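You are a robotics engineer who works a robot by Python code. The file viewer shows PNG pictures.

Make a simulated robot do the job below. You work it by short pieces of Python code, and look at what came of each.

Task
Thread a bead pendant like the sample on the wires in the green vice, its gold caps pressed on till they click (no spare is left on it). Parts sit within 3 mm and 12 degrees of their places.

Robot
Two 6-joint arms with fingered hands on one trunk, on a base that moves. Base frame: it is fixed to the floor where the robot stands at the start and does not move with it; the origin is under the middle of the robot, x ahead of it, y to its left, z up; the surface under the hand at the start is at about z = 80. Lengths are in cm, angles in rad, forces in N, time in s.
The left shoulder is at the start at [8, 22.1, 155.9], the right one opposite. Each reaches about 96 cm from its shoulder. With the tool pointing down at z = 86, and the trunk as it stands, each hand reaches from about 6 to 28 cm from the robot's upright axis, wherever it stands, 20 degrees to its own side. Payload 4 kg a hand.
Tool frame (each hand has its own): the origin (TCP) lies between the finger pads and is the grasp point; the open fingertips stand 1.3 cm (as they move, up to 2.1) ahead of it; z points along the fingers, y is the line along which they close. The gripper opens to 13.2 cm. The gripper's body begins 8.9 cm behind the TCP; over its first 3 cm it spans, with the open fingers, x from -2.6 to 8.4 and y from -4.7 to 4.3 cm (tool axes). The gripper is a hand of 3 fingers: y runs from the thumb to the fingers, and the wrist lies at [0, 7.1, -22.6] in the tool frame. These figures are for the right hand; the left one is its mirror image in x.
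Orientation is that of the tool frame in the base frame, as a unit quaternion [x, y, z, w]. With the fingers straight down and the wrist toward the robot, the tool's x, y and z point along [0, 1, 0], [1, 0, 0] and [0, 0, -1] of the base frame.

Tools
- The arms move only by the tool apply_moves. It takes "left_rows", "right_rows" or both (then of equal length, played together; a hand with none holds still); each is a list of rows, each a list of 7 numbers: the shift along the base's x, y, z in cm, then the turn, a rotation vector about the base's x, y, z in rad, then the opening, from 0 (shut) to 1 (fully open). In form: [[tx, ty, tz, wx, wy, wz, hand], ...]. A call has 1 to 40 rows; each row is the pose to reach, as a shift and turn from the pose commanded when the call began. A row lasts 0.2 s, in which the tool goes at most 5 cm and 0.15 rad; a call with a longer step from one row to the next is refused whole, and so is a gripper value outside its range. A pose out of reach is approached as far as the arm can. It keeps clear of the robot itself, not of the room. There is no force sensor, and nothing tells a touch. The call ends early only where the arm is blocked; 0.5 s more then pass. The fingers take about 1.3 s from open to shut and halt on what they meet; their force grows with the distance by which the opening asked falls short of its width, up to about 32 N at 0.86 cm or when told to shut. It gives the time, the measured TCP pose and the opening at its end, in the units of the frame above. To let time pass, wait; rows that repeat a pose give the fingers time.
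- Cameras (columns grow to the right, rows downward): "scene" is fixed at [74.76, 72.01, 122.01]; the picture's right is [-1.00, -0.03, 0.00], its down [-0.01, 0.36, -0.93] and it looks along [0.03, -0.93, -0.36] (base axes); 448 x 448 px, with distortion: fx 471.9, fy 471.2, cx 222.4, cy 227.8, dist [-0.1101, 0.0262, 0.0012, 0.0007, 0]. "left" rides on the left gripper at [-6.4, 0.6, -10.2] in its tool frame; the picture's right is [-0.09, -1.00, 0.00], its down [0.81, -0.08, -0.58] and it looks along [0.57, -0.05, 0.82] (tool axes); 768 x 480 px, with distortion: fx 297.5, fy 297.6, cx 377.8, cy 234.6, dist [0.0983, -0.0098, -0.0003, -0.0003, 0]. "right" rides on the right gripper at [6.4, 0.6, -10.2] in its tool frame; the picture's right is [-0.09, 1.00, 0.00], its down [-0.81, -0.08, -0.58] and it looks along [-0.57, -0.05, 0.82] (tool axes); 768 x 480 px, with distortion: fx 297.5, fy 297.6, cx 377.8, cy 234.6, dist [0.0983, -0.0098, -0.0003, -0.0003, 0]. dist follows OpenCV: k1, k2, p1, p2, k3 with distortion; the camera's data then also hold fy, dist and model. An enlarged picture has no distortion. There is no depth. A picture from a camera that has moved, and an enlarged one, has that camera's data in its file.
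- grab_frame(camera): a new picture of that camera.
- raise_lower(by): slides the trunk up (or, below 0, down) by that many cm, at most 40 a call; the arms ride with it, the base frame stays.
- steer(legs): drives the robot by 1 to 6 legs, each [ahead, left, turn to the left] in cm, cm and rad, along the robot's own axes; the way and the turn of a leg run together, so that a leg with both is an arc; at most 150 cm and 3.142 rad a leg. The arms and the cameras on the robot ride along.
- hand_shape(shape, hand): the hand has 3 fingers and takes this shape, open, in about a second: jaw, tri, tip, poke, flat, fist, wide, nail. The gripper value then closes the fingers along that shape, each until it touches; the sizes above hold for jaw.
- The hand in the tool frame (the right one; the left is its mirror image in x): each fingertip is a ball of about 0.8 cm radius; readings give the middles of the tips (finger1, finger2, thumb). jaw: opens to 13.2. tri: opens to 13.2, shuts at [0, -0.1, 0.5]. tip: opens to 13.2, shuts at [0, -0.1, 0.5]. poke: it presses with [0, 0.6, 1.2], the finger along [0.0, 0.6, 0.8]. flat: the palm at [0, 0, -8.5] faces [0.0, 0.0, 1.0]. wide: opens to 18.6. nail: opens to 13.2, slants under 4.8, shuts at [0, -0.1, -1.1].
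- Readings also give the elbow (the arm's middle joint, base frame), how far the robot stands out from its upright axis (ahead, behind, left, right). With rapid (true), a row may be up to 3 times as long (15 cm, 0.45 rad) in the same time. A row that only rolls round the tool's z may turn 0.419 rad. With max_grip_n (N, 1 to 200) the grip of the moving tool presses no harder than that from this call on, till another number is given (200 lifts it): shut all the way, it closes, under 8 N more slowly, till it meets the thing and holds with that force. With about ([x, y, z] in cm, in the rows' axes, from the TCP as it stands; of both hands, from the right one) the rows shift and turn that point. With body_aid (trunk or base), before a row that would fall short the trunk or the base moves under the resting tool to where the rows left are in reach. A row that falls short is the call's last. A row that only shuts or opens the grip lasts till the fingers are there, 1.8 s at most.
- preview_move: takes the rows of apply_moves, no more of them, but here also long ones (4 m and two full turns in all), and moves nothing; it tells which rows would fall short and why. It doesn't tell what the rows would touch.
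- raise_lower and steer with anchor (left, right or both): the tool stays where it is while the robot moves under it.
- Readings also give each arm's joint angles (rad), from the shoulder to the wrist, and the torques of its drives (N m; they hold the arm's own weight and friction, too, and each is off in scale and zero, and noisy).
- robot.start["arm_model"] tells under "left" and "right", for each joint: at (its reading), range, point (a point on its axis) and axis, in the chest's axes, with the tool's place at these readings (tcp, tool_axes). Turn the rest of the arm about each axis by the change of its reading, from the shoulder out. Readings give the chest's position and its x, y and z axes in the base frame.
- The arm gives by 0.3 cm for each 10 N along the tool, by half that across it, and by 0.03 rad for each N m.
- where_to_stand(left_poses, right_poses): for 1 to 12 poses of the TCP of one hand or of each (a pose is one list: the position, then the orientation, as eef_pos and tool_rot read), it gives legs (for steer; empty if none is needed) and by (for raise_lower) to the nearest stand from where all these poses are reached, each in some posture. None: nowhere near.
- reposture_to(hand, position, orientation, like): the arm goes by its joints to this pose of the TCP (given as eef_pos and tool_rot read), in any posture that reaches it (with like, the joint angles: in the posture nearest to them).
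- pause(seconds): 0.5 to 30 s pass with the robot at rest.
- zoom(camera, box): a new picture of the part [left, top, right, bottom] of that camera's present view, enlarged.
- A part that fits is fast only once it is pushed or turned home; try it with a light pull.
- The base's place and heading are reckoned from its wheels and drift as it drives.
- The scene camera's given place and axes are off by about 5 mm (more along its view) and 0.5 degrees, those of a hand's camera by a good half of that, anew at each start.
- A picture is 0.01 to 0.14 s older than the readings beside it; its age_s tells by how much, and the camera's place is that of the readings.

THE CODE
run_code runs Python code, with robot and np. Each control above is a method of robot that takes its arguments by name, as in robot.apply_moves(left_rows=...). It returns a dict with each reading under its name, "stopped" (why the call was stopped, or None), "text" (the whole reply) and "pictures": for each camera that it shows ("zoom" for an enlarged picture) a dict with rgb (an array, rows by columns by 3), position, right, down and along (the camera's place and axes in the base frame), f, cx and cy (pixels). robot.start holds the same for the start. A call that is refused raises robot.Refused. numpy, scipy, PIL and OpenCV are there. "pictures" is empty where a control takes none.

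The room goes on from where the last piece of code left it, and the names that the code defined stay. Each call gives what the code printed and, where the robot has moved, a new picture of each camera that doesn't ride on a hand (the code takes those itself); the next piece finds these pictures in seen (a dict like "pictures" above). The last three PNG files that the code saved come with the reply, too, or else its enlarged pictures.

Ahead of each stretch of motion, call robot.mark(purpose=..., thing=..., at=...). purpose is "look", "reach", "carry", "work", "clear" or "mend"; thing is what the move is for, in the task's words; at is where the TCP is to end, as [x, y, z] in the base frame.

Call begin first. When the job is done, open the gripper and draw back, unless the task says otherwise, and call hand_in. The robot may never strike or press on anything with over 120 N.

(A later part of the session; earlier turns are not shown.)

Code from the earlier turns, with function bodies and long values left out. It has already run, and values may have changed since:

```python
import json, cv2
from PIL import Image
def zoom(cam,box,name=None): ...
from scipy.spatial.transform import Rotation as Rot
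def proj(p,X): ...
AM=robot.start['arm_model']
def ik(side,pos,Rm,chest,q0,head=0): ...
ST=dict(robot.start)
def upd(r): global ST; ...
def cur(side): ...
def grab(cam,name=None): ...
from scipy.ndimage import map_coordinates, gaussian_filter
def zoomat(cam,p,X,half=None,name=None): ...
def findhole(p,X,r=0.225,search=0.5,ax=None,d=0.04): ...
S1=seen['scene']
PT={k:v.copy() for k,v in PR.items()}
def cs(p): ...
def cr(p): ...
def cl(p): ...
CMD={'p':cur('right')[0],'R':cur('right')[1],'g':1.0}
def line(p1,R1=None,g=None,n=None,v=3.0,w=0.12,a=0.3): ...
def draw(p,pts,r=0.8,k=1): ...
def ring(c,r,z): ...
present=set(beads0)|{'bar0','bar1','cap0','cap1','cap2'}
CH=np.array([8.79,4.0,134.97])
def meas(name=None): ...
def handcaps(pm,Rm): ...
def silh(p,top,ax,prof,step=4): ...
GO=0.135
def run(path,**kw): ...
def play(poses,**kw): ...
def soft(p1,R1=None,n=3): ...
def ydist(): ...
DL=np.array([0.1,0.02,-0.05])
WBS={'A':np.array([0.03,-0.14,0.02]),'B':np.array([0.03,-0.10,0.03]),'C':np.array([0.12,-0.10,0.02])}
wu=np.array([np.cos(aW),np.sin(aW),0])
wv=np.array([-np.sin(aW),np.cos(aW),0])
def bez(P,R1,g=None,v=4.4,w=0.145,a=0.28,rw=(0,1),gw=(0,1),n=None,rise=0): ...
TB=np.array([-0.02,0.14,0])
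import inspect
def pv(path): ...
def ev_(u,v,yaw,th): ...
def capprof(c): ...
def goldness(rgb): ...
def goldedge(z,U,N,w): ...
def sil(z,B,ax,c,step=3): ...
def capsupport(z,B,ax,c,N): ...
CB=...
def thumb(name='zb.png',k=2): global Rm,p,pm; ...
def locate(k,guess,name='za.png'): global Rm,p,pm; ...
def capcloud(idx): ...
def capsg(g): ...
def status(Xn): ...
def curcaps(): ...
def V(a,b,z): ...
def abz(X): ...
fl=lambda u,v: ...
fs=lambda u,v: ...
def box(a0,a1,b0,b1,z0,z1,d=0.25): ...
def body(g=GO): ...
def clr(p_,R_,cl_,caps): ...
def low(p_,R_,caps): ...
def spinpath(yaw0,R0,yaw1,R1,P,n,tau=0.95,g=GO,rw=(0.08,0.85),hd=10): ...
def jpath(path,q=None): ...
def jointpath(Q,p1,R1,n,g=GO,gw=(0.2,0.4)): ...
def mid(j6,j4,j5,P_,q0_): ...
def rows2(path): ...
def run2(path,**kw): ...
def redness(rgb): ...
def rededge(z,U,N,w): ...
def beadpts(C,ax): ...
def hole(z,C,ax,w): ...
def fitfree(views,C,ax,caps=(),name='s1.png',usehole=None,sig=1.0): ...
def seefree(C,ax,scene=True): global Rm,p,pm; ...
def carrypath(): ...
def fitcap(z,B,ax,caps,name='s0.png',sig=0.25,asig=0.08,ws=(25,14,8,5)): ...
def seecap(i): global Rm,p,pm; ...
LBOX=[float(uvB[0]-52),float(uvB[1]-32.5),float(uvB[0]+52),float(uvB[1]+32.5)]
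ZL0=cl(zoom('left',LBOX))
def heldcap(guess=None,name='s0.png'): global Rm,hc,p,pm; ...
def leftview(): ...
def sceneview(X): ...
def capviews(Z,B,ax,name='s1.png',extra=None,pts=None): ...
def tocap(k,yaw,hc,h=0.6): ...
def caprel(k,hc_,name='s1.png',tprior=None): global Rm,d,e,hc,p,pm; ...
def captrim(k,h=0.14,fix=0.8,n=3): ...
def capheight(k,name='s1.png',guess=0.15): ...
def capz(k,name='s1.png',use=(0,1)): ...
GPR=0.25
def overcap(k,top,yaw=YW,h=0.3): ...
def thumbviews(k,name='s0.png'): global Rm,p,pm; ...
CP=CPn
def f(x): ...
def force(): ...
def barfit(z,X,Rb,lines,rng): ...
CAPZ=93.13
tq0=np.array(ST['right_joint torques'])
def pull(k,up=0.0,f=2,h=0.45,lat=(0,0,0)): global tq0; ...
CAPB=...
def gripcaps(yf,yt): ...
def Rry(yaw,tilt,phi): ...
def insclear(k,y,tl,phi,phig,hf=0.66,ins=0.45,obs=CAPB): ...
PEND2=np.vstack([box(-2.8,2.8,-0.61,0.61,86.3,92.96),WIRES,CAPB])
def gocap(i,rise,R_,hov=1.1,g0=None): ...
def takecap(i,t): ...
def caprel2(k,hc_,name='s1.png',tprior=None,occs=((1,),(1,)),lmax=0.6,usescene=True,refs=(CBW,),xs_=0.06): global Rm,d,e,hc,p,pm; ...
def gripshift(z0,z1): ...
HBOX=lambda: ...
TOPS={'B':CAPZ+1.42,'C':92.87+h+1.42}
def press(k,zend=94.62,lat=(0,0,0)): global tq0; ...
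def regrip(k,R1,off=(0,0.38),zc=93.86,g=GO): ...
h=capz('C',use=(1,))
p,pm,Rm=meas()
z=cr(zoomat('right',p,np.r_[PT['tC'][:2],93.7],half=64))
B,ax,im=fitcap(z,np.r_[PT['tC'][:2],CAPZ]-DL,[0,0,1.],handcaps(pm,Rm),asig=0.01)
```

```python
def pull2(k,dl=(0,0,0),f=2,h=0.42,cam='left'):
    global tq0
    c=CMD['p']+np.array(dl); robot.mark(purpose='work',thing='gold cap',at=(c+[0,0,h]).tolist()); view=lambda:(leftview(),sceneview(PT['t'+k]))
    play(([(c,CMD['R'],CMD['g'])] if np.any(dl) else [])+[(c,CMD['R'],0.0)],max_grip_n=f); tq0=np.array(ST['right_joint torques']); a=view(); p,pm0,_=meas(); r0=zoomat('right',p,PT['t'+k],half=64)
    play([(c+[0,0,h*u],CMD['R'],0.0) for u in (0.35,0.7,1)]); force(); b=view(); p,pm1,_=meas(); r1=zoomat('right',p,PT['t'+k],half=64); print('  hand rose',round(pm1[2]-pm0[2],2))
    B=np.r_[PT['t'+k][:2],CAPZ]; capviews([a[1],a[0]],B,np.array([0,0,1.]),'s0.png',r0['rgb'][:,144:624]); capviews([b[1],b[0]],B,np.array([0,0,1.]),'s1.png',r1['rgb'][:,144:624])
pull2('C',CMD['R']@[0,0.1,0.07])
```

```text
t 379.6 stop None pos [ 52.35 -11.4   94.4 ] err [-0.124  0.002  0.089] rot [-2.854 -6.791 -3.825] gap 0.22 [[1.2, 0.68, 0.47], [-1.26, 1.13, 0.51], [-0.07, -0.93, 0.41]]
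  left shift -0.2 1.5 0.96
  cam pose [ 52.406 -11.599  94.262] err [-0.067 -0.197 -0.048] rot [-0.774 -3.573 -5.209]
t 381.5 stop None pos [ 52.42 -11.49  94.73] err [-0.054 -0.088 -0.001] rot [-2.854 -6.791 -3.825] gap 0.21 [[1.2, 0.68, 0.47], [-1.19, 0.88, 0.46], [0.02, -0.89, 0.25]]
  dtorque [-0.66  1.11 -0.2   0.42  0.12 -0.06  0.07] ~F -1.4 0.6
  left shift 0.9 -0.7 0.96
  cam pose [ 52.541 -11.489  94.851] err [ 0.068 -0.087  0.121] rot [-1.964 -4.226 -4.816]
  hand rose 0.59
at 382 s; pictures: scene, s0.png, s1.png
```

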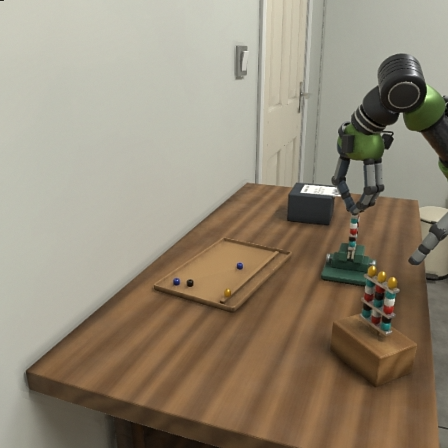

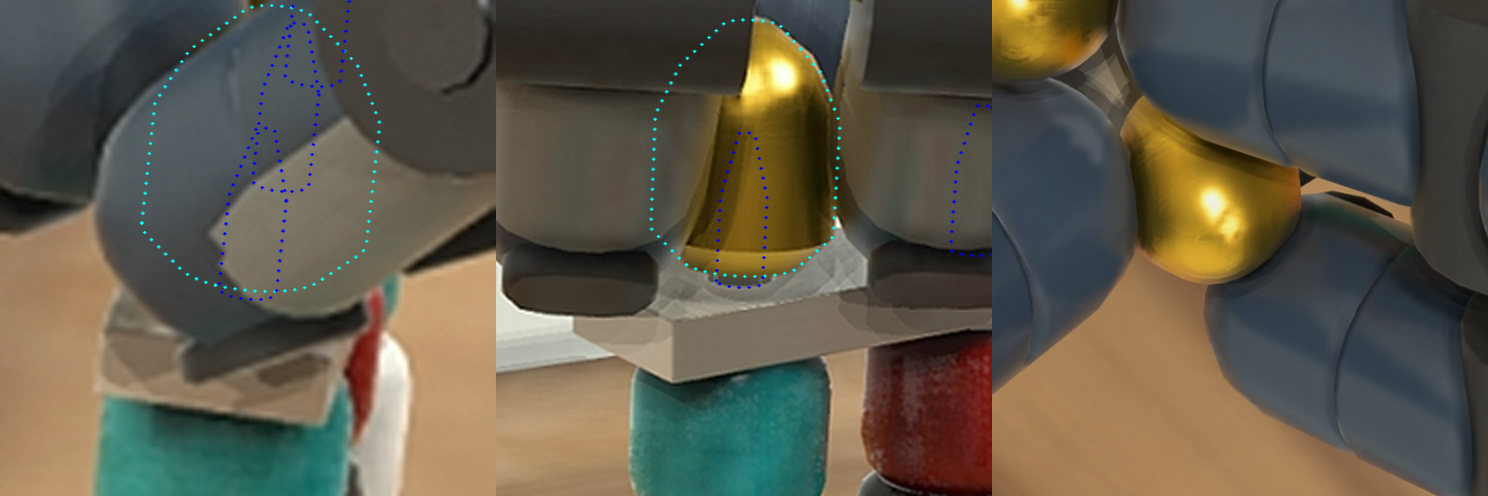

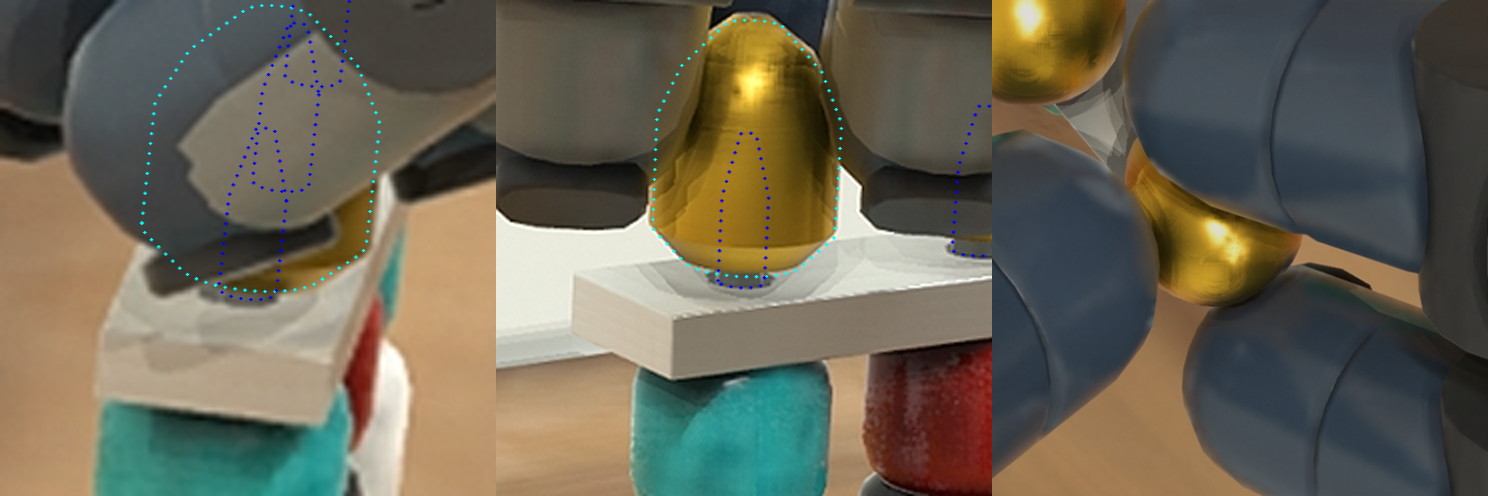

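```python
def insclear(k,y,tl,phi,phig,dz,hf=0.55,ins=0.5,obs=CAPB):
    R_=Rry(y,tl,phi); axt=Rry(0,tl,phig).T@[0,0,1.]; BT=np.array([0,0.44,0.52])-hf*axt; p_=PT['t'+k]-[0,0,ins]-R_@BT
    q,err,_=ik('right',p_+[0,0,0.5],R_,CH+[0,0,dz],np.array([-0.2,0,0,2.0,-0.1,-1.3,-2.9]))
    return [float(round(x,2)) for x in [clr(p_,R_,obs,[c]) for c in gripcaps(0.88,-0.85)[1:]]+[err,q[3],q[5],q[6]]]
for dz in (20,25,30,35):
    for y,phi in ((184,-0.08),(187,-0.08),(190,-0.08),(193,-0.08),(187,-0.14),(190,-0.14)): print(dz,y,phi,insclear('A',y,0.07,phi,-0.05,dz))
pl,Rl=cur('left'); ql=np.array(ST['left_joint angles']); print(pl,ql)
for dz in (10,20,25,30,35): ql,err,pts=ik('left',pl,Rl,CH+[0,0,dz],ql); print(dz,round(err,2),np.round(ql,2))
print([k for k in robot.start if 'trunk' in k or 'lift' in k], robot.start['text'][:1500])
```

```text
20 184 -0.08 [-0.07, 0.44, 2.52, 1.91, -1.06, -3.0]
20 187 -0.08 [-0.01, 0.37, 3.61, 1.91, -1.05, -3.0]
20 190 -0.08 [0.06, 0.31, 4.7, 1.91, -1.05, -3.0]
20 193 -0.08 [0.12, 0.24, 5.78, 1.91, -1.04, -3.0]
20 187 -0.14 [0.01, 0.41, 4.25, 1.91, -1.05, -3.0]
20 190 -0.14 [0.07, 0.35, 5.34, 1.91, -1.05, -3.0]
25 184 -0.08 [-0.07, 0.44, 2.43, 1.76, -0.91, -3.0]
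25 187 -0.08 [-0.01, 0.37, 3.48, 1.76, -0.91, -3.0]
25 190 -0.08 [0.06, 0.31, 4.53, 1.76, -0.9, -3.0]
25 193 -0.08 [0.12, 0.24, 5.57, 1.76, -0.9, -3.0]
25 187 -0.14 [0.01, 0.41, 4.25, 1.76, -0.91, -3.0]
25 190 -0.14 [0.07, 0.35, 5.3, 1.76, -0.91, -3.0]
30 184 -0.08 [-0.07, 0.44, 2.32, 1.58, -0.77, -3.0]
30 187 -0.08 [-0.01, 0.37, 3.33, 1.58, -0.76, -3.0]
30 190 -0.08 [0.06, 0.31, 4.34, 1.58, -0.76, -3.0]
30 193 -0.08 [0.12, 0.24, 5.35, 1.58, -0.75, -3.0]
30 187 -0.14 [0.01, 0.41, 4.22, 1.58, -0.76, -3.0]
30 190 -0.14 [0.07, 0.35, 5.23, 1.58, -0.76, -3.0]
35 184 -0.08 [-0.07, 0.44, 2.21, 1.38, -0.61, -3.0]
35 187 -0.08 [-0.01, 0.37, 3.17, 1.38, -0.61, -3.0]
35 190 -0.08 [0.06, 0.31, 4.13, 1.38, -0.61, -3.0]
35 193 -0.08 [0.12, 0.24, 5.09, 1.38, -0.6, -3.0]
35 187 -0.14 [0.01, 0.41, 4.16, 1.38, -0.61, -3.0]
35 190 -0.14 [0.07, 0.35, 5.13, 1.38, -0.61, -3.0]
[41.03  4.34 93.22] [-0.915 -0.295  0.     2.468 -0.661 -1.691 -1.772]
10 0.0 [-0.91 -0.39  0.    2.22 -0.66 -1.42 -1.57]
20 0.0 [-0.91 -0.39  0.    1.93 -0.71 -1.2  -1.38]
25 0.0 [-0.91 -0.36  0.    1.77 -0.75 -1.09 -1.28]
30 0.0 [-0.91 -0.32  0.    1.58 -0.81 -0.99 -1.16]
35 0.0 [-0.91 -0.25  0.    1.36 -0.89 -0.89 -1.02]
['trunk travel left (down, up)'] t: 0.0
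left_eef_pos: [65.77, 18.02, 101.47]
left_tool_rot: [0.708, 0.707, 0.0, 0.0]
left_finger_gap: 13.19
left_shape: jaw
left_fingertips: [[-1.2, 7.42, 0.52], [1.21, 7.38, 0.49], [-0.05, -7.48, 0.34]]
left_joint angles: [-0.063, 0.948, 0.0, 0.353, 0.044, -1.995, 0.066]
left_joint torques: [0.31, 17.56, -0.67, 6.78, 0.09, -0.37, -0.01]
left_elbow: [40.7, 19.81, 137.01]
right_eef_pos: [60.14, -22.04, 94.22]
right_tool_rot: [0.707, 0.707, -0.001, -0.001]
right_finger_gap: 13.18
right_shape: jaw
right_fingertips: [[1.19, 7.37, 0.57], [-1.12, 7.35, 0.53], [0.02, -7.58, 0.46]]
right_joint angles: [0.0, 0.677, 0.0, 0.646, 0.0, -2.019, 0.0]
right_joint torques: [0.31, 22.23, -0.14, 7.23, -0.29, -0.38, -0.12]
right_elbow: [34.46, -21.96, 129.2]
trunk travel left (down, up): [-81.2, 2.8]
robot x, y, heading: [0.21, 0.17, -0.001]
stands out: [78.6, 29.0, 29.7, 29.3]
chest position: [0.51, -0.02, 155.9]
chest axes: [[1.0, 0.0, -0.0038], [0.0, 1.0, 0.0001], [0.0038, -0.0001, 1.0]]
at 382 s; pictures: none, as the robot has not moved
```

```python
SH=np.array([-4.3,-11.5,0])
for y,phi in ((187,-0.04),(190,-0.04),(193,-0.04),(196,-0.04)):
    R_=Rry(y,0.07,phi); BT=np.array([0.02,0.42,0.98]); p_=PT['tA']-[0,0,0.5]-R_@BT; o=[]
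    for dp in ([0,0,0],[0,0,4],list(2.8*R_[:,1]+[0,0,2])):
        q,err,_=ik('right',p_+dp,R_,CH+SH,np.array([0.2,0,0,2.2,0,-1.7,-2.9])); o.append(np.round([err,q[3],q[5],q[6]],2))
    print(y,np.round([clr(p_,R_,CAPB,[c]) for c in gripcaps(0.88,-0.85)[1:]],2),o)
ql=np.array(ST['left_joint angles'])
for u in (0.5,1): ql,err,pts=ik('left',pl,Rl,CH+SH*u,ql); print(round(err,2),np.round(ql,2),AM['left']['range'][0],AM['left']['range'][3])
CAPC=CAPB+(PT['tC']-PT['tB'])*[1,1,0]; PEND2=np.vstack([PEND2,CAPC])
robot.mark(purpose='clear',thing='gold cap',at=CMD['p'].tolist()); play([(CMD['p'],CMD['R'],GO)])
GT=np.array([0,0.12,0.49]); TB0=TB.copy(); TB=np.array([-0.02,0.1,0.0])
def gocap(i,rise,R_,hov=1.1):
    pg=CB[i]+TB+[0,0,0.6]-R_@GT; pp=pg+[0,0,hov]; c=CMD['p']+[0,0,rise]
    path=bez([c+[0,0,1.5],c+[3,1,2.5],pp+[0,0,13],pp+[0,0,7],pp+[0,0,3.5],pp],R_,g=GO,rw=(0.03,0.6),gw=(0,1e-4),v=4.0,rise=rise)
    cl_=[clr(a,b,PEND2,body(g_)[:7:3]) for a,b,g_ in path]; c2=[clr(a,b,capcloud([j for j in range(3) if 'cap%d'%j in present]),body(g_)) for a,b,g_ in path]; print(np.round(cl_[:6],2),np.round(c2[-5:],2)); assert min(cl_)>0.4
    robot.mark(purpose='reach',thing='gold cap',at=pg.tolist()); run(path); return seecap(i)
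t=gocap(2,1.2,Rry(152.7,0.04,-0.03)); h=capz('C')
```

```text
187 [-0.03  0.36] [array([ 0.  ,  2.15, -1.65, -2.92]), array([ 0.  ,  2.2 , -1.77, -2.94]), array([ 0.  ,  2.26, -1.74, -2.92])]
190 [0.04 0.29] [array([ 0.  ,  2.15, -1.64, -2.97]), array([ 0.  ,  2.2 , -1.77, -2.98]), array([ 0.  ,  2.26, -1.73, -2.97])]
193 [0.1  0.22] [array([ 0.37,  2.15, -1.64, -3.  ]), array([ 0.56,  2.2 , -1.76, -3.  ]), array([ 0.28,  2.26, -1.73, -3.  ])]
196 [0.17 0.16] [array([ 1.62,  2.15, -1.64, -3.  ]), array([ 1.76,  2.2 , -1.76, -3.  ]), array([ 1.57,  2.26, -1.72, -3.  ])]
0.0 [-0.65 -0.37  0.    2.52 -0.52 -1.55 -1.94] [-1.8675, 1.8675] [0.03491, 2.56563]
0.0 [-0.35 -0.4   0.    2.53 -0.34 -1.44 -2.16] [-1.8675, 1.8675] [0.03491, 2.56563]
t 382.5 stop None pos [ 52.41 -11.47  94.74] err [-0.064 -0.068  0.009] rot [-2.854 -6.791 -3.825] gap 1.79 [[1.23, 1.58, 0.5], [-1.2, 1.7, 0.54], [-0.02, -1.79, 0.46]]
[ 0.7   1.23  2.73  5.78  8.86 11.8 ] [2.1  1.25 0.8  0.66 0.63]
t 385.8 stop None pos [76.11 -0.67 83.46] err [ 0.024 -0.012  0.023] rot [-4.715  0.541 -4.241] gap 1.79 [[1.2, 1.71, 0.53], [-1.2, 1.7, 0.54], [-0.02, -1.79, 0.46]]
  cam pose [76.208 -0.69  83.58 ] err [ 0.122 -0.032  0.143] rot [-4.508  1.177 -3.067]
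  cap mid in tool: size [0.314 0.147 1.334] height [0.114 0.122 1.732] vs map [ 0.019  0.016 -0.   ]
  left shift -1.2 -0.6 0.96
  cap C gap 0.26 score 0.75
at 386 s; pictures: scene, za.png, s0.png, s1.png
```

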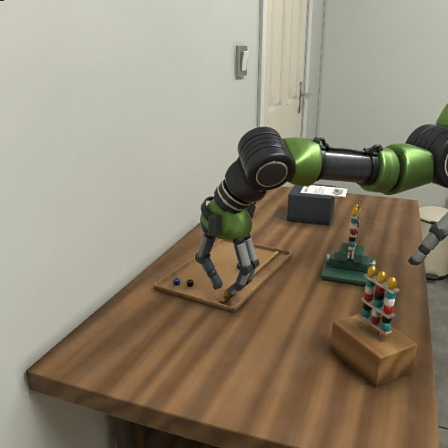

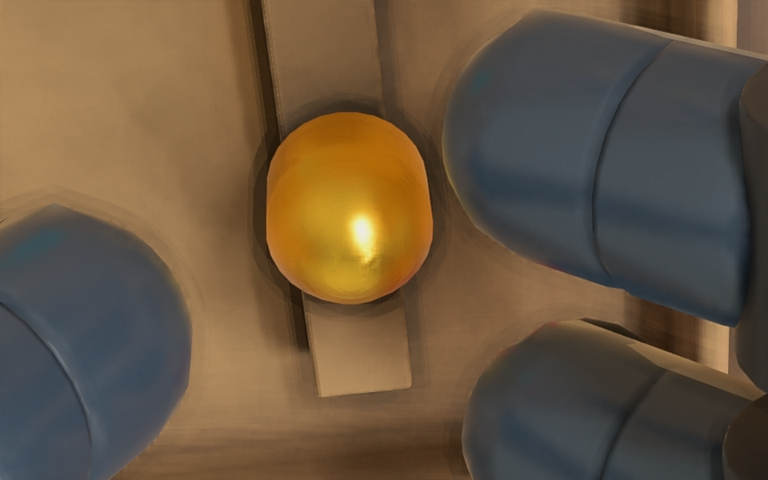

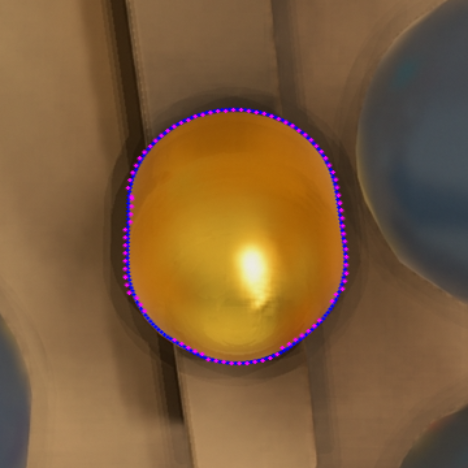

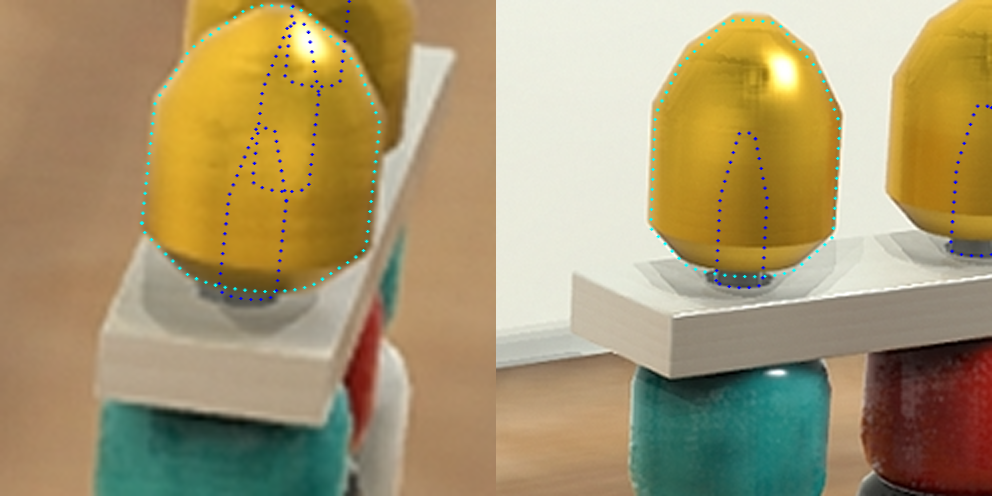

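```python
tg=CMD['p']+CMD['R']@(t-GT+[-0.04,0,0.02]); print(tg); play(soft(tg,n=4)); t=seecap(2); print(t)
if abs(t[0])<0.16 and 0.0<t[1]<0.27 and abs(t[2]-0.45)<0.12: takecap(2,t)
```

```text
[75.97  -0.759 82.371]
t 386.9 stop None pos [76.   -0.85 82.49] err [ 0.03  -0.091  0.119] rot [-4.715  0.541 -4.241] gap 1.79 [[1.2, 1.71, 0.53], [-1.2, 1.7, 0.54], [-0.02, -1.79, 0.46]]
  cam pose [75.973 -0.931 82.364] err [ 0.003 -0.172 -0.007] rot [-5.613  1.26  -5.916]
  cap mid in tool: size [0.049 0.095 0.332] height [-0.057  0.082  0.516] vs map [-0.073 -0.141 -0.   ]
[-0.004  0.088  0.424]
t 388.2 stop None pos [75.91 -0.62 82.48] err [-0.06   0.139  0.109] rot [-4.715  0.541 -4.241] gap 0.31 [[1.19, 0.99, 0.52], [-1.15, 0.7, 0.45], [-0.01, -0.97, 0.41]]
  cam pose [75.917 -0.774 82.388] err [-0.053 -0.015  0.017] rot [-4.362 -0.873 -4.614]
  cap bottom [0.004 0.266 1.292] axis [-0.248  0.16  -0.955] tilt [-0.418 14.594] contact heights [0.56 1.16 0.65] radial [1.49 0.94 1.37]
t 389.8 stop None pos [75.97 -0.77 83.1 ] err [-0.    -0.011  0.029] rot [-3.675 -1.167 -4.291] gap 0.21 [[1.19, 0.99, 0.52], [-1.15, 0.7, 0.45], [0.07, -0.9, 0.44]]
  cam pose [75.912 -0.781 83.018] err [-0.058 -0.022 -0.053] rot [-4.22  -0.651 -4.127]
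  cap bottom [0.189 0.253 1.332] axis [-0.22   0.124 -0.968] tilt [ 0.677 12.19 ] contact heights [0.66 1.2  0.75] radial [1.33 1.15 1.26]
1.745
at 390 s; pictures: scene, za.png, s0.png, zb.png
```

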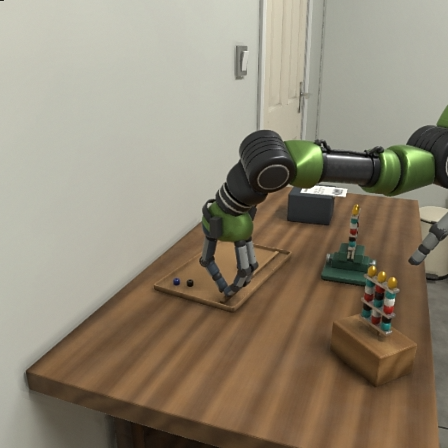

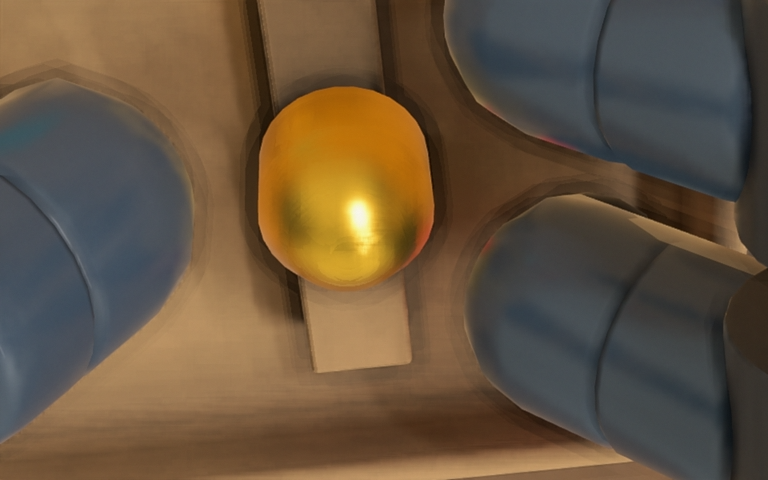

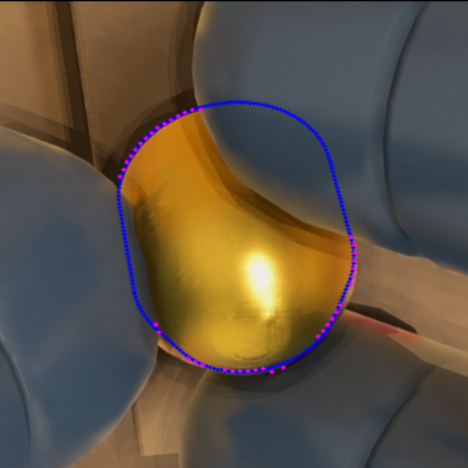

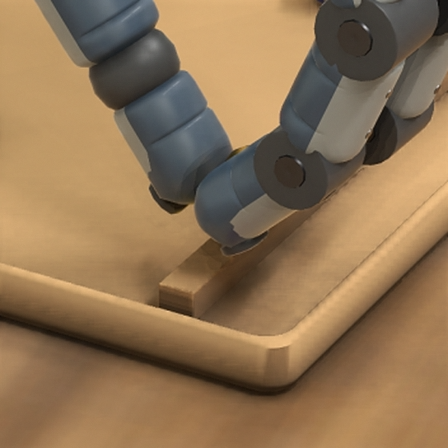

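```python
Xc=pm+Rm@[0.05,0.35,0.6]; zr=zoomat('right',p,Xc,half=45,name='za.png'); lf=grab('left'); print(proj(lf,Xc)); zl=zoomat('left',lf,Xc,half=32); Image.fromarray(zl['rgb'][::-1,::-1]).save('zb.png')
zs=zoomat('scene',S1,Xc,half=14); Image.fromarray(cv2.resize(zs['rgb'],None,fx=1.5,fy=1.5)).save('s0.png'); print(ST['right_fingertips'])
```

```text
[579.941 273.375]
[[1.19, 0.99, 0.52], [-1.15, 0.7, 0.45], [0.07, -0.9, 0.44]]
at 390 s; pictures: za.png, zb.png, s0.png
```

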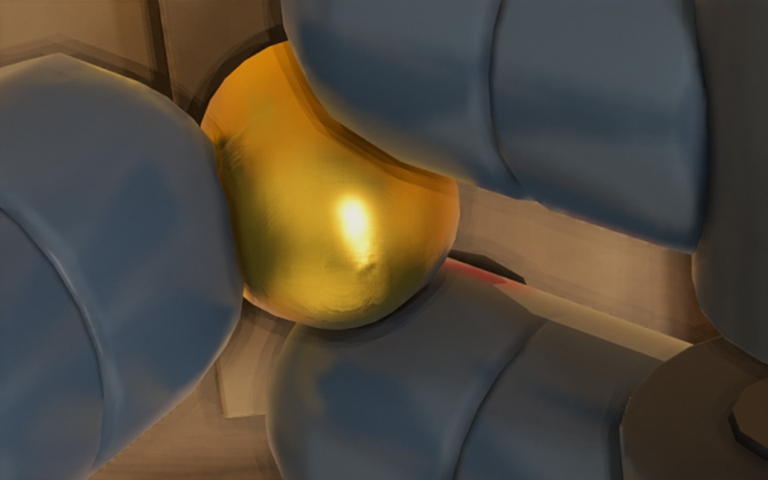

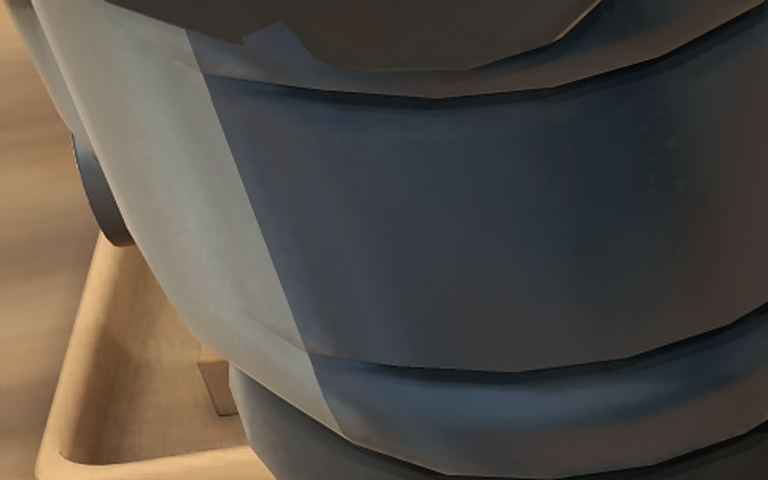

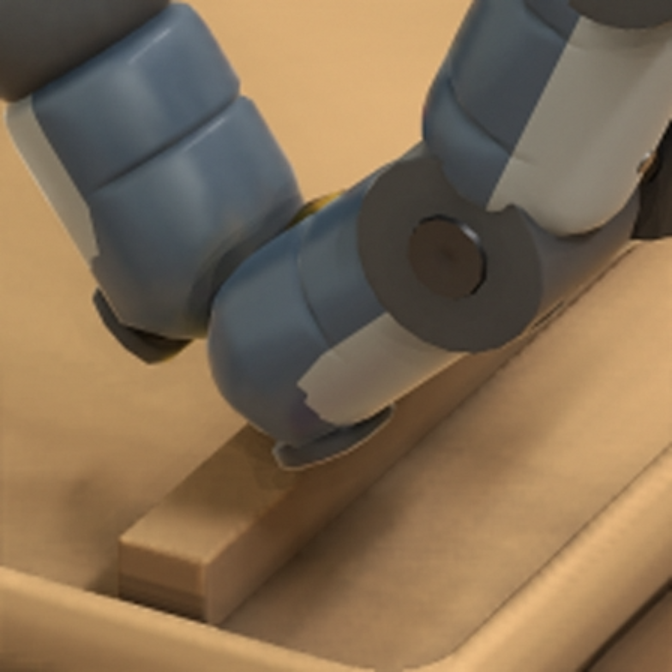

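```python
zs=cs(zoomat('scene',S1,Xc,half=14)); zr=cr(zoomat('right',p,Xc,half=45)); f=np.array(ST['right_fingertips']); K=2
im=cv2.resize(zs['rgb'],None,fx=K,fy=K,interpolation=cv2.INTER_CUBIC); im2=zr['rgb'].copy(); pmc=pm+[0.06,0.12,0.03]
for (bx,by,bz),col in (((0.28,0.28,1.0),(0,255,255)),((0.1,0.28,1.3),(255,0,255))):
    A=Rm@np.array([-0.03,0.1,-0.995])
    for q in (sil(zs,pmc+Rm@[bx,by,bz],A,CP,3)[0]+.5)*K-.5: cv2.circle(im,(int(q[0]*8),int(q[1]*8)),9,col,-1,cv2.LINE_AA,3)
    for q in sil(zr,pm+Rm@[bx,by,bz],A,CP,5)[0]: cv2.circle(im2,(int(q[0]*8),int(q[1]*8)),9,col,-1,cv2.LINE_AA,3)
for t_ in f[1:]:
    for q in (silh(zs,pmc+Rm@t_+[0,0,0.8],[0,0,1.],[(0.8*np.sin(a_),0.8-0.8*np.cos(a_)) for a_ in np.linspace(0.1,3.04,12)],5)[0]+.5)*K-.5: cv2.circle(im,(int(q[0]*8),int(q[1]*8)),7,(0,255,0),-1,cv2.LINE_AA,3)
Image.fromarray(im).save('s0.png'); Image.fromarray(im2).save('za.png')
```

```text
at 390 s; pictures: s0.png, za.png
```

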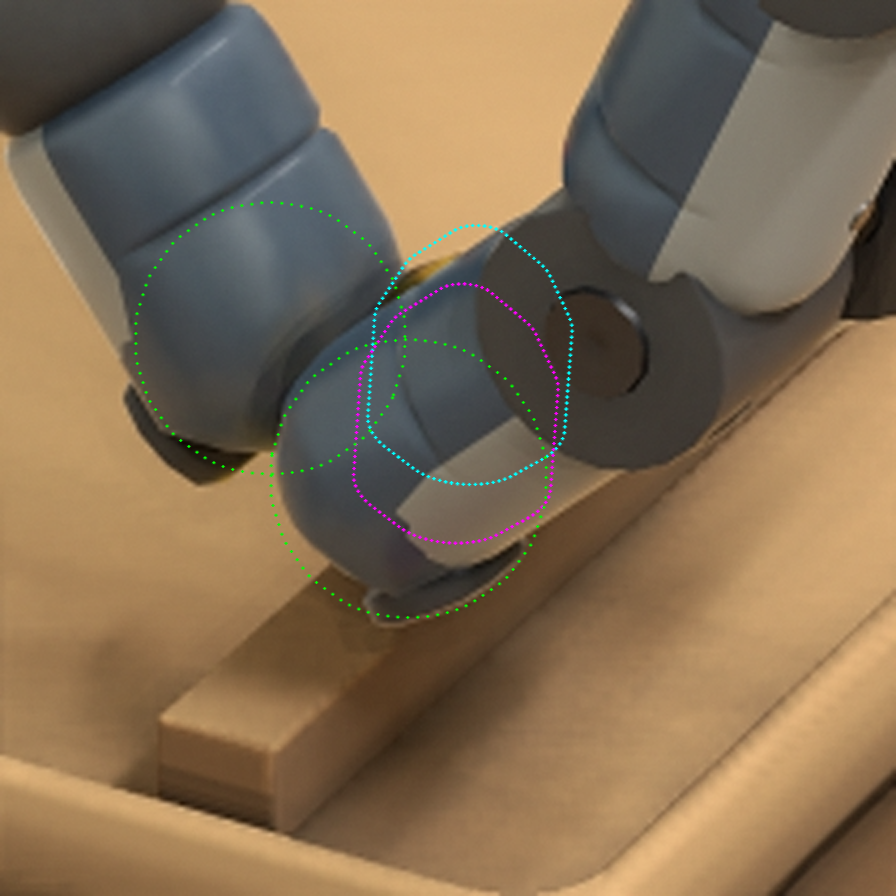

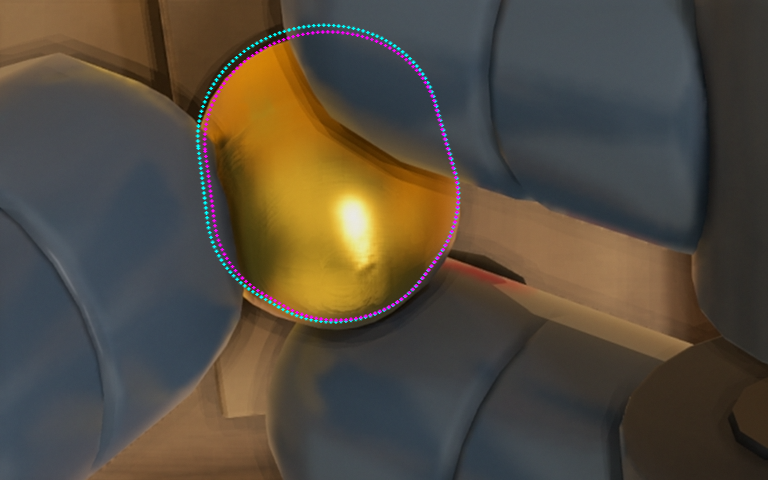

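```python
uvc=proj(p,Xc); CBOX=[float(uvc[0]-40),float(uvc[1]-32),float(uvc[0]+40),float(uvc[1]+18)]; z0=zoom('right',CBOX); upd(robot.pause(seconds=2.5)); z1=zoom('right',CBOX)
a,b=[gaussian_filter(z['rgb'].astype(np.float32),(1.5,1.5,0)) for z in (z0,z1)]; b*=a.mean()/b.mean(); print(gripshift(z0,z1),ST['right_fingertips'])
Image.fromarray(np.hstack([z1['rgb'][:,130:600],np.clip(128+4*(b-a),0,255).astype(np.uint8)[:,130:600]])).save('s0.png')
```

```text
0.026 [[1.19, 0.99, 0.52], [-1.15, 0.7, 0.45], [0.07, -0.9, 0.44]]
at 392 s; pictures: scene, s0.png
```

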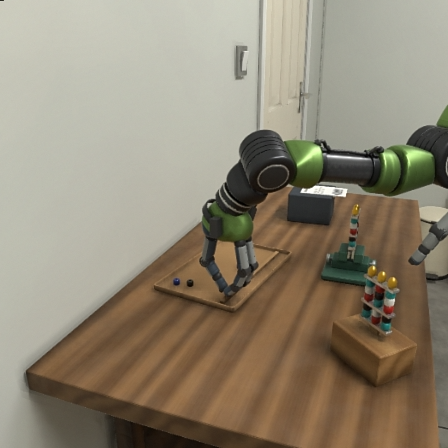

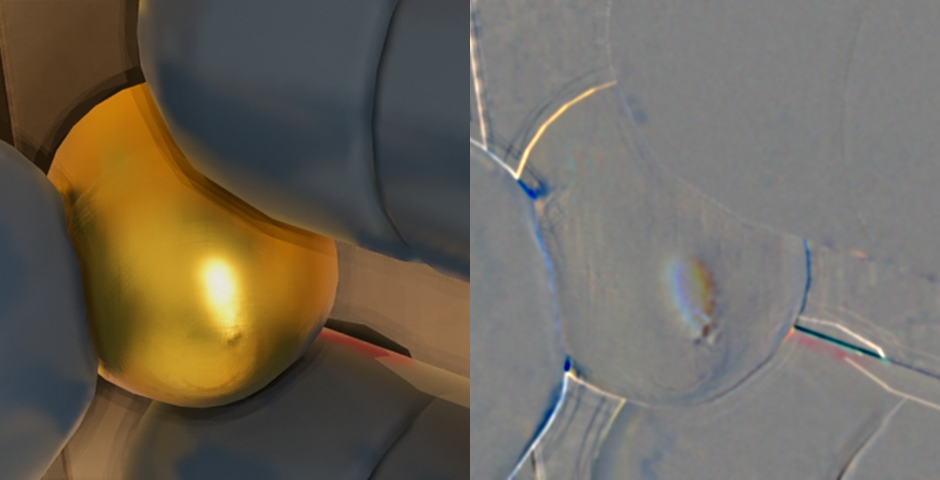

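```python
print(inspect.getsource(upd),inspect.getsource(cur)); SH=np.array([-5.6,-14.6,0]); hc2=dict(bot=np.array([0.2,0.28,1.15]),ax=np.array([-0.09,0.1,-0.991]))
robot.mark(purpose='carry',thing='gold cap',at=(CMD['p']+SH+[0,0,2]).tolist()); play(line(CMD['p']+[0,0,2.0],n=3)); pre=(cur('right'),cur('left'),CMD['p'].copy(),CMD['R'].copy(),np.array(ST['chest position']))
r=upd(robot.steer(legs=[[float(SH[0]),float(SH[1]),0.0]],anchor='left')); print(r['text'][:1800]); print(ydist())
```

```text
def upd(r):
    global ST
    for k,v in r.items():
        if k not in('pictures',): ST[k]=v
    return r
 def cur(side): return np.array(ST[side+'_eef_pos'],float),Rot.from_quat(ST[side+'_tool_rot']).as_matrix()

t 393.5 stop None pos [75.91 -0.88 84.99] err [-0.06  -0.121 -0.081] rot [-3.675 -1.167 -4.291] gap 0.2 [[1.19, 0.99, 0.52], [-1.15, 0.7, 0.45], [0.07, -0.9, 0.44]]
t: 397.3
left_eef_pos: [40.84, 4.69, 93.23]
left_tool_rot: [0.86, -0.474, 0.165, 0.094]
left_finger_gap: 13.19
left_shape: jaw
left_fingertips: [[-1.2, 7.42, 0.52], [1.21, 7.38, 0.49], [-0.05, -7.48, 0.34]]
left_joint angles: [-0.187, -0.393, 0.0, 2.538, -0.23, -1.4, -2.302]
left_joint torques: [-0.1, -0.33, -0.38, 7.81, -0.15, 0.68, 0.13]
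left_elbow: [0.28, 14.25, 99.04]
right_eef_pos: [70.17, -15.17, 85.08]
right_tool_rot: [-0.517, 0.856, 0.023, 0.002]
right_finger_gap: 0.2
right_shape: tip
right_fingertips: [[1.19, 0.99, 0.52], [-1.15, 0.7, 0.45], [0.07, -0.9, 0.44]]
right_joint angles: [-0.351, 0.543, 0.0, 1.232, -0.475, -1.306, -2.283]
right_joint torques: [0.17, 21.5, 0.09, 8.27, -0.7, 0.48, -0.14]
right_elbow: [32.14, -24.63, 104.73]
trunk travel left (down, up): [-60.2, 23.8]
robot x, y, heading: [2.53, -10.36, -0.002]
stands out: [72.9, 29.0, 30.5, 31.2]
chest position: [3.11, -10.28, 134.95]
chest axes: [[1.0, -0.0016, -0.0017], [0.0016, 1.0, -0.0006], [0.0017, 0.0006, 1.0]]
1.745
at 397 s; pictures: scene
```

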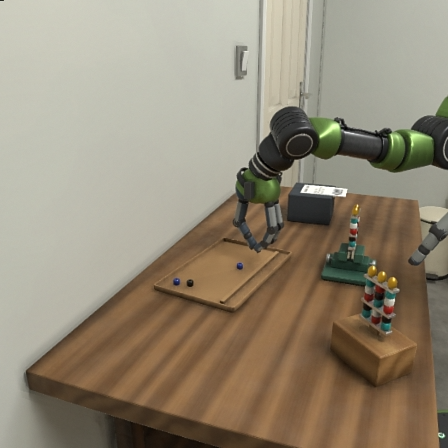

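```python
(pr0,Rr0),(pl0,Rl0),cp0,cR0,ch0=pre; pr1,Rr1=cur('right'); print(pr1-pr0,np.array(ST['chest position'])-ch0,Rot.from_matrix(Rr1@Rr0.T).as_rotvec())
CMD['p']=cp0+np.r_[(np.array(ST['chest position'])-ch0)[:2],0]; CH=CH+np.r_[(np.array(ST['chest position'])-ch0)[:2],0]; print(CMD['p'],CH)
p,pm,Rm=meas('za.png'); z=cr(zoomat('right',p,PT['B1'],half=64)); Xn,uv,sc,v=findhole(z,PT['B1'],r=0.205,search=1.0,d=0.035); print(Xn-PT['B1'],sc)
z1=zoom('right',CBOX); print(gripshift(z0,z1))
zl=cl(zoom('left',LBOX)); Image.fromarray(np.vstack([ZL0['rgb'][::-1,::-1],zl['rgb'][::-1,::-1]])).save('s1.png')
zs=cs(zoomat('scene',S1,pm,half=20)); Image.fromarray(draw(zs,[pm+[0.06,0.12,0.03]+Rm@t_ for t_ in np.array(ST['right_fingertips'])[1:]],0.8,2)[100:800,100:800]).save('zb.png')
```

```text
[ -5.74 -14.29   0.09] [ -5.59 -14.36  -0.05] [-0.     0.    -0.003]
[ 70.38  -15.119  85.071] [  3.2  -10.36 134.97]
  cam pose [ 70.117 -15.386  85.097] err [-0.263 -0.267  0.026] rot [-4.691 -1.236 -7.342]
[0.845 0.525 0.   ] 0.11308690905570984
0.11
at 397 s; pictures: za.png, s1.png, zb.png
```

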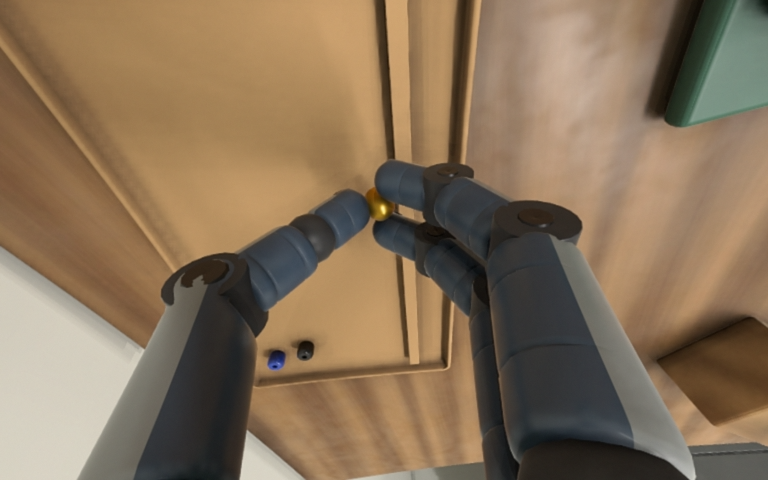

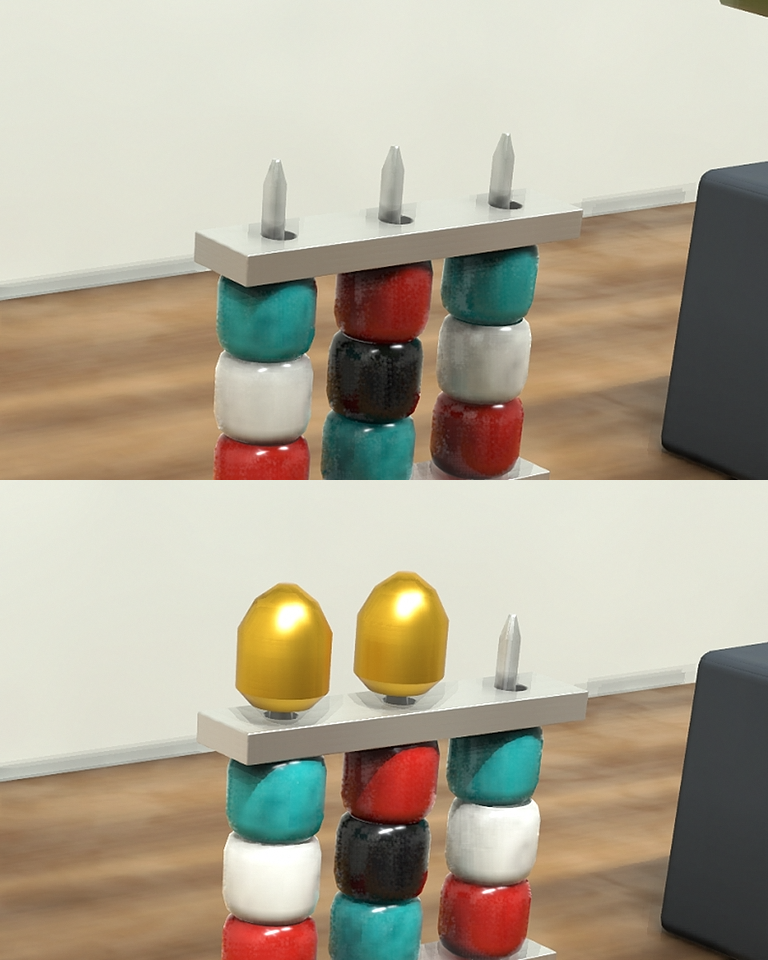

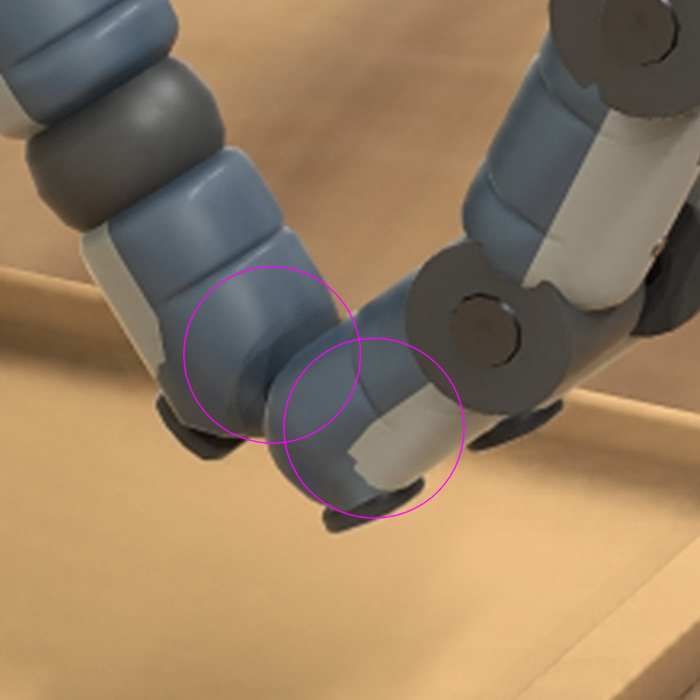

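```python
Image.fromarray(np.hstack([z0['rgb'][:,130:600],z1['rgb'][:,130:600]])).save('s0.png')
def fitcap2():
    z=cr(zoomat('right',p,pm+Rm@(hc2['bot']+0.6*hc2['ax']),half=64)); B,ax,im=fitcap(z,pm+Rm@hc2['bot'],Rm@hc2['ax'],handcaps(pm,Rm),name='s1.png',sig=0.05,asig=0.04,ws=(18,12,8,5)); print(Rm.T@(B-pm),Rm.T@ax)
fitcap2()
R1=Rry(192,0.1,-0.09); print('cap tilt',np.degrees((R1@hc2['ax'])[:2])); p1=PT['tA']+[0,0,0.9]-R1@hc2['bot']-WBS['A']-[0.1,0,0]; c=CMD['p']; d_=c-p1; d_[2]=0; d_/=np.linalg.norm(d_)
path=bez([c+[0,0,3],c+[0,0,9],p1+d_*8+[0,0,4],p1+[0,0,2.8],p1+[0,0,1.4],p1],R1,rw=(0.05,0.9),v=3.2); J=jpath(path); print(np.round(J[:,6],2),J[:,7].max()); cp=curcaps(); pv(path)
print(np.round([clr(a,b,PEND2,cp) for a,b,_ in path[-7:]],2),[np.round([clr(p1+WBS['A']+[0.1,0,0]-[0,0,h_],R1,CAPB,[c_]) for c_ in cp],2) for h_ in (0.9,1.2,1.4)])
```

```text
[0.171 0.266 1.183] [-0.077  0.11  -0.991]
cap tilt [-0.016  0.03 ]
[-2.29 -2.35 -2.47 -2.59 -2.68 -2.77 -2.84 -2.9  -2.94 -2.95 -2.94 -2.94 -2.94 -2.94] 5.731603518724362e-10
14 [3.135 0.096] every row is in reach
right fingertips at the last pose, as now bent (base frame): [[50.4, -16.0, 95.5], [50.3, -13.6, 95.6], [52.1, -14.5, 95.5]]
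[3.55 2.36 1.86 1.3  0.82 0.63 0.59] [array([1.8 , 0.23, 0.26]), array([1.76, 0.1 , 0.16]), array([1.75, 0.02, 0.14])]
at 397 s; pictures: scene, s0.png, s1.png
```

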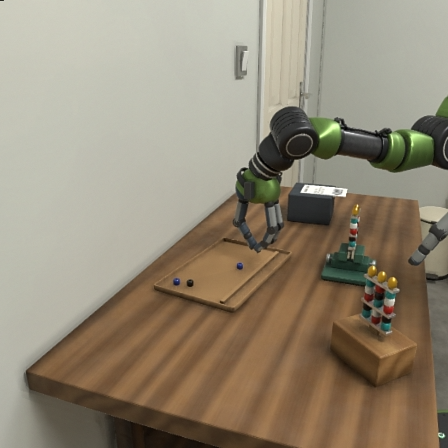

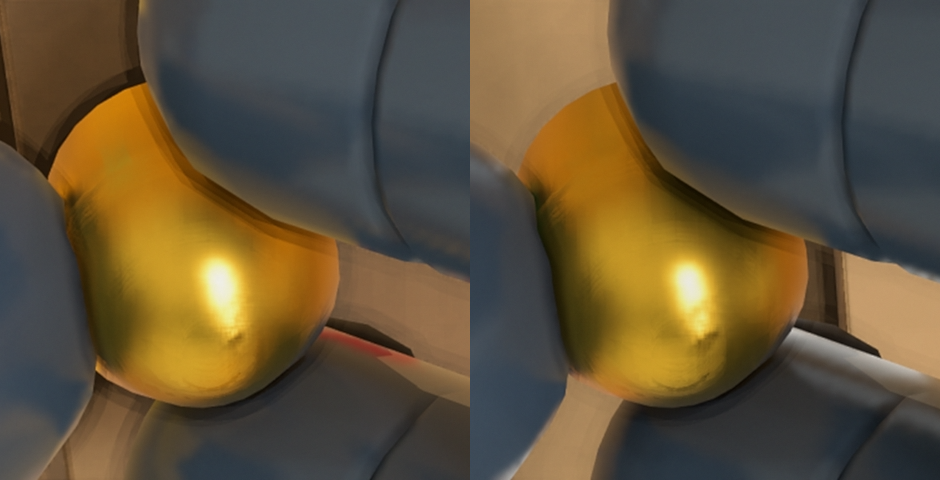

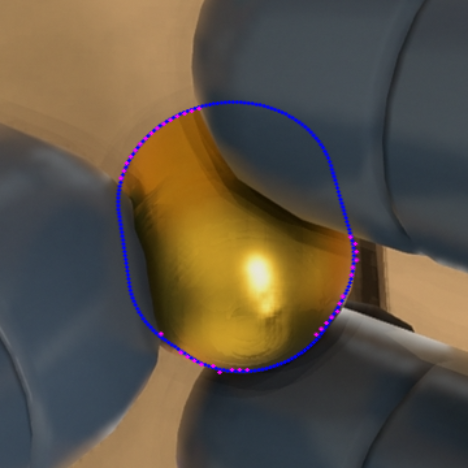

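```python
present.discard('cap2'); hc2=dict(bot=np.array([0.18,0.27,1.17]),ax=np.array([-0.08,0.1,-0.992]))
R1=Rry(193.5,0.1,-0.08); p1=PT['tA']+[0,0,0.9]-R1@hc2['bot']-WBS['A']-[0.05,0,0]
path=bez([c+[0,0,3],c+[0,0,9],p1+d_*8+[0,0,4],p1+[0,0,2.8],p1+[0,0,1.4],p1],R1,rw=(0.05,0.93),v=3.0); J=jpath(path); print(np.round(J[-6:,6],2)); assert J[:,6].min()>-2.985
robot.mark(purpose='carry',thing='gold cap',at=p1.tolist()); run(path)
p,pm,Rm=meas(); zr=cr(zoomat('right',p,PT['tA'],half=90,name='za.png')); Z=[sceneview(PT['tA']+[0,0,0.5]),leftview()]; capviews(Z,pm+Rm@hc2['bot']+DL,Rm@hc2['ax'])
```

```text
[-2.95 -2.97 -2.97 -2.96 -2.96 -2.96]
t 400.7 stop None pos [ 51.1  -14.72  96.  ] err [-0.369 -0.246  0.065] rot [-2.903 -1.173 -8.6  ] gap 0.2 [[1.19, 0.99, 0.52], [-1.15, 0.7, 0.45], [0.07, -0.9, 0.44]]
  cam pose [ 51.171 -14.733  95.908] err [-0.298 -0.259 -0.027] rot [-4.446  3.204 -9.892]
  left shift -8.3 0.2 0.88
at 401 s; pictures: scene, za.png, s1.png
```

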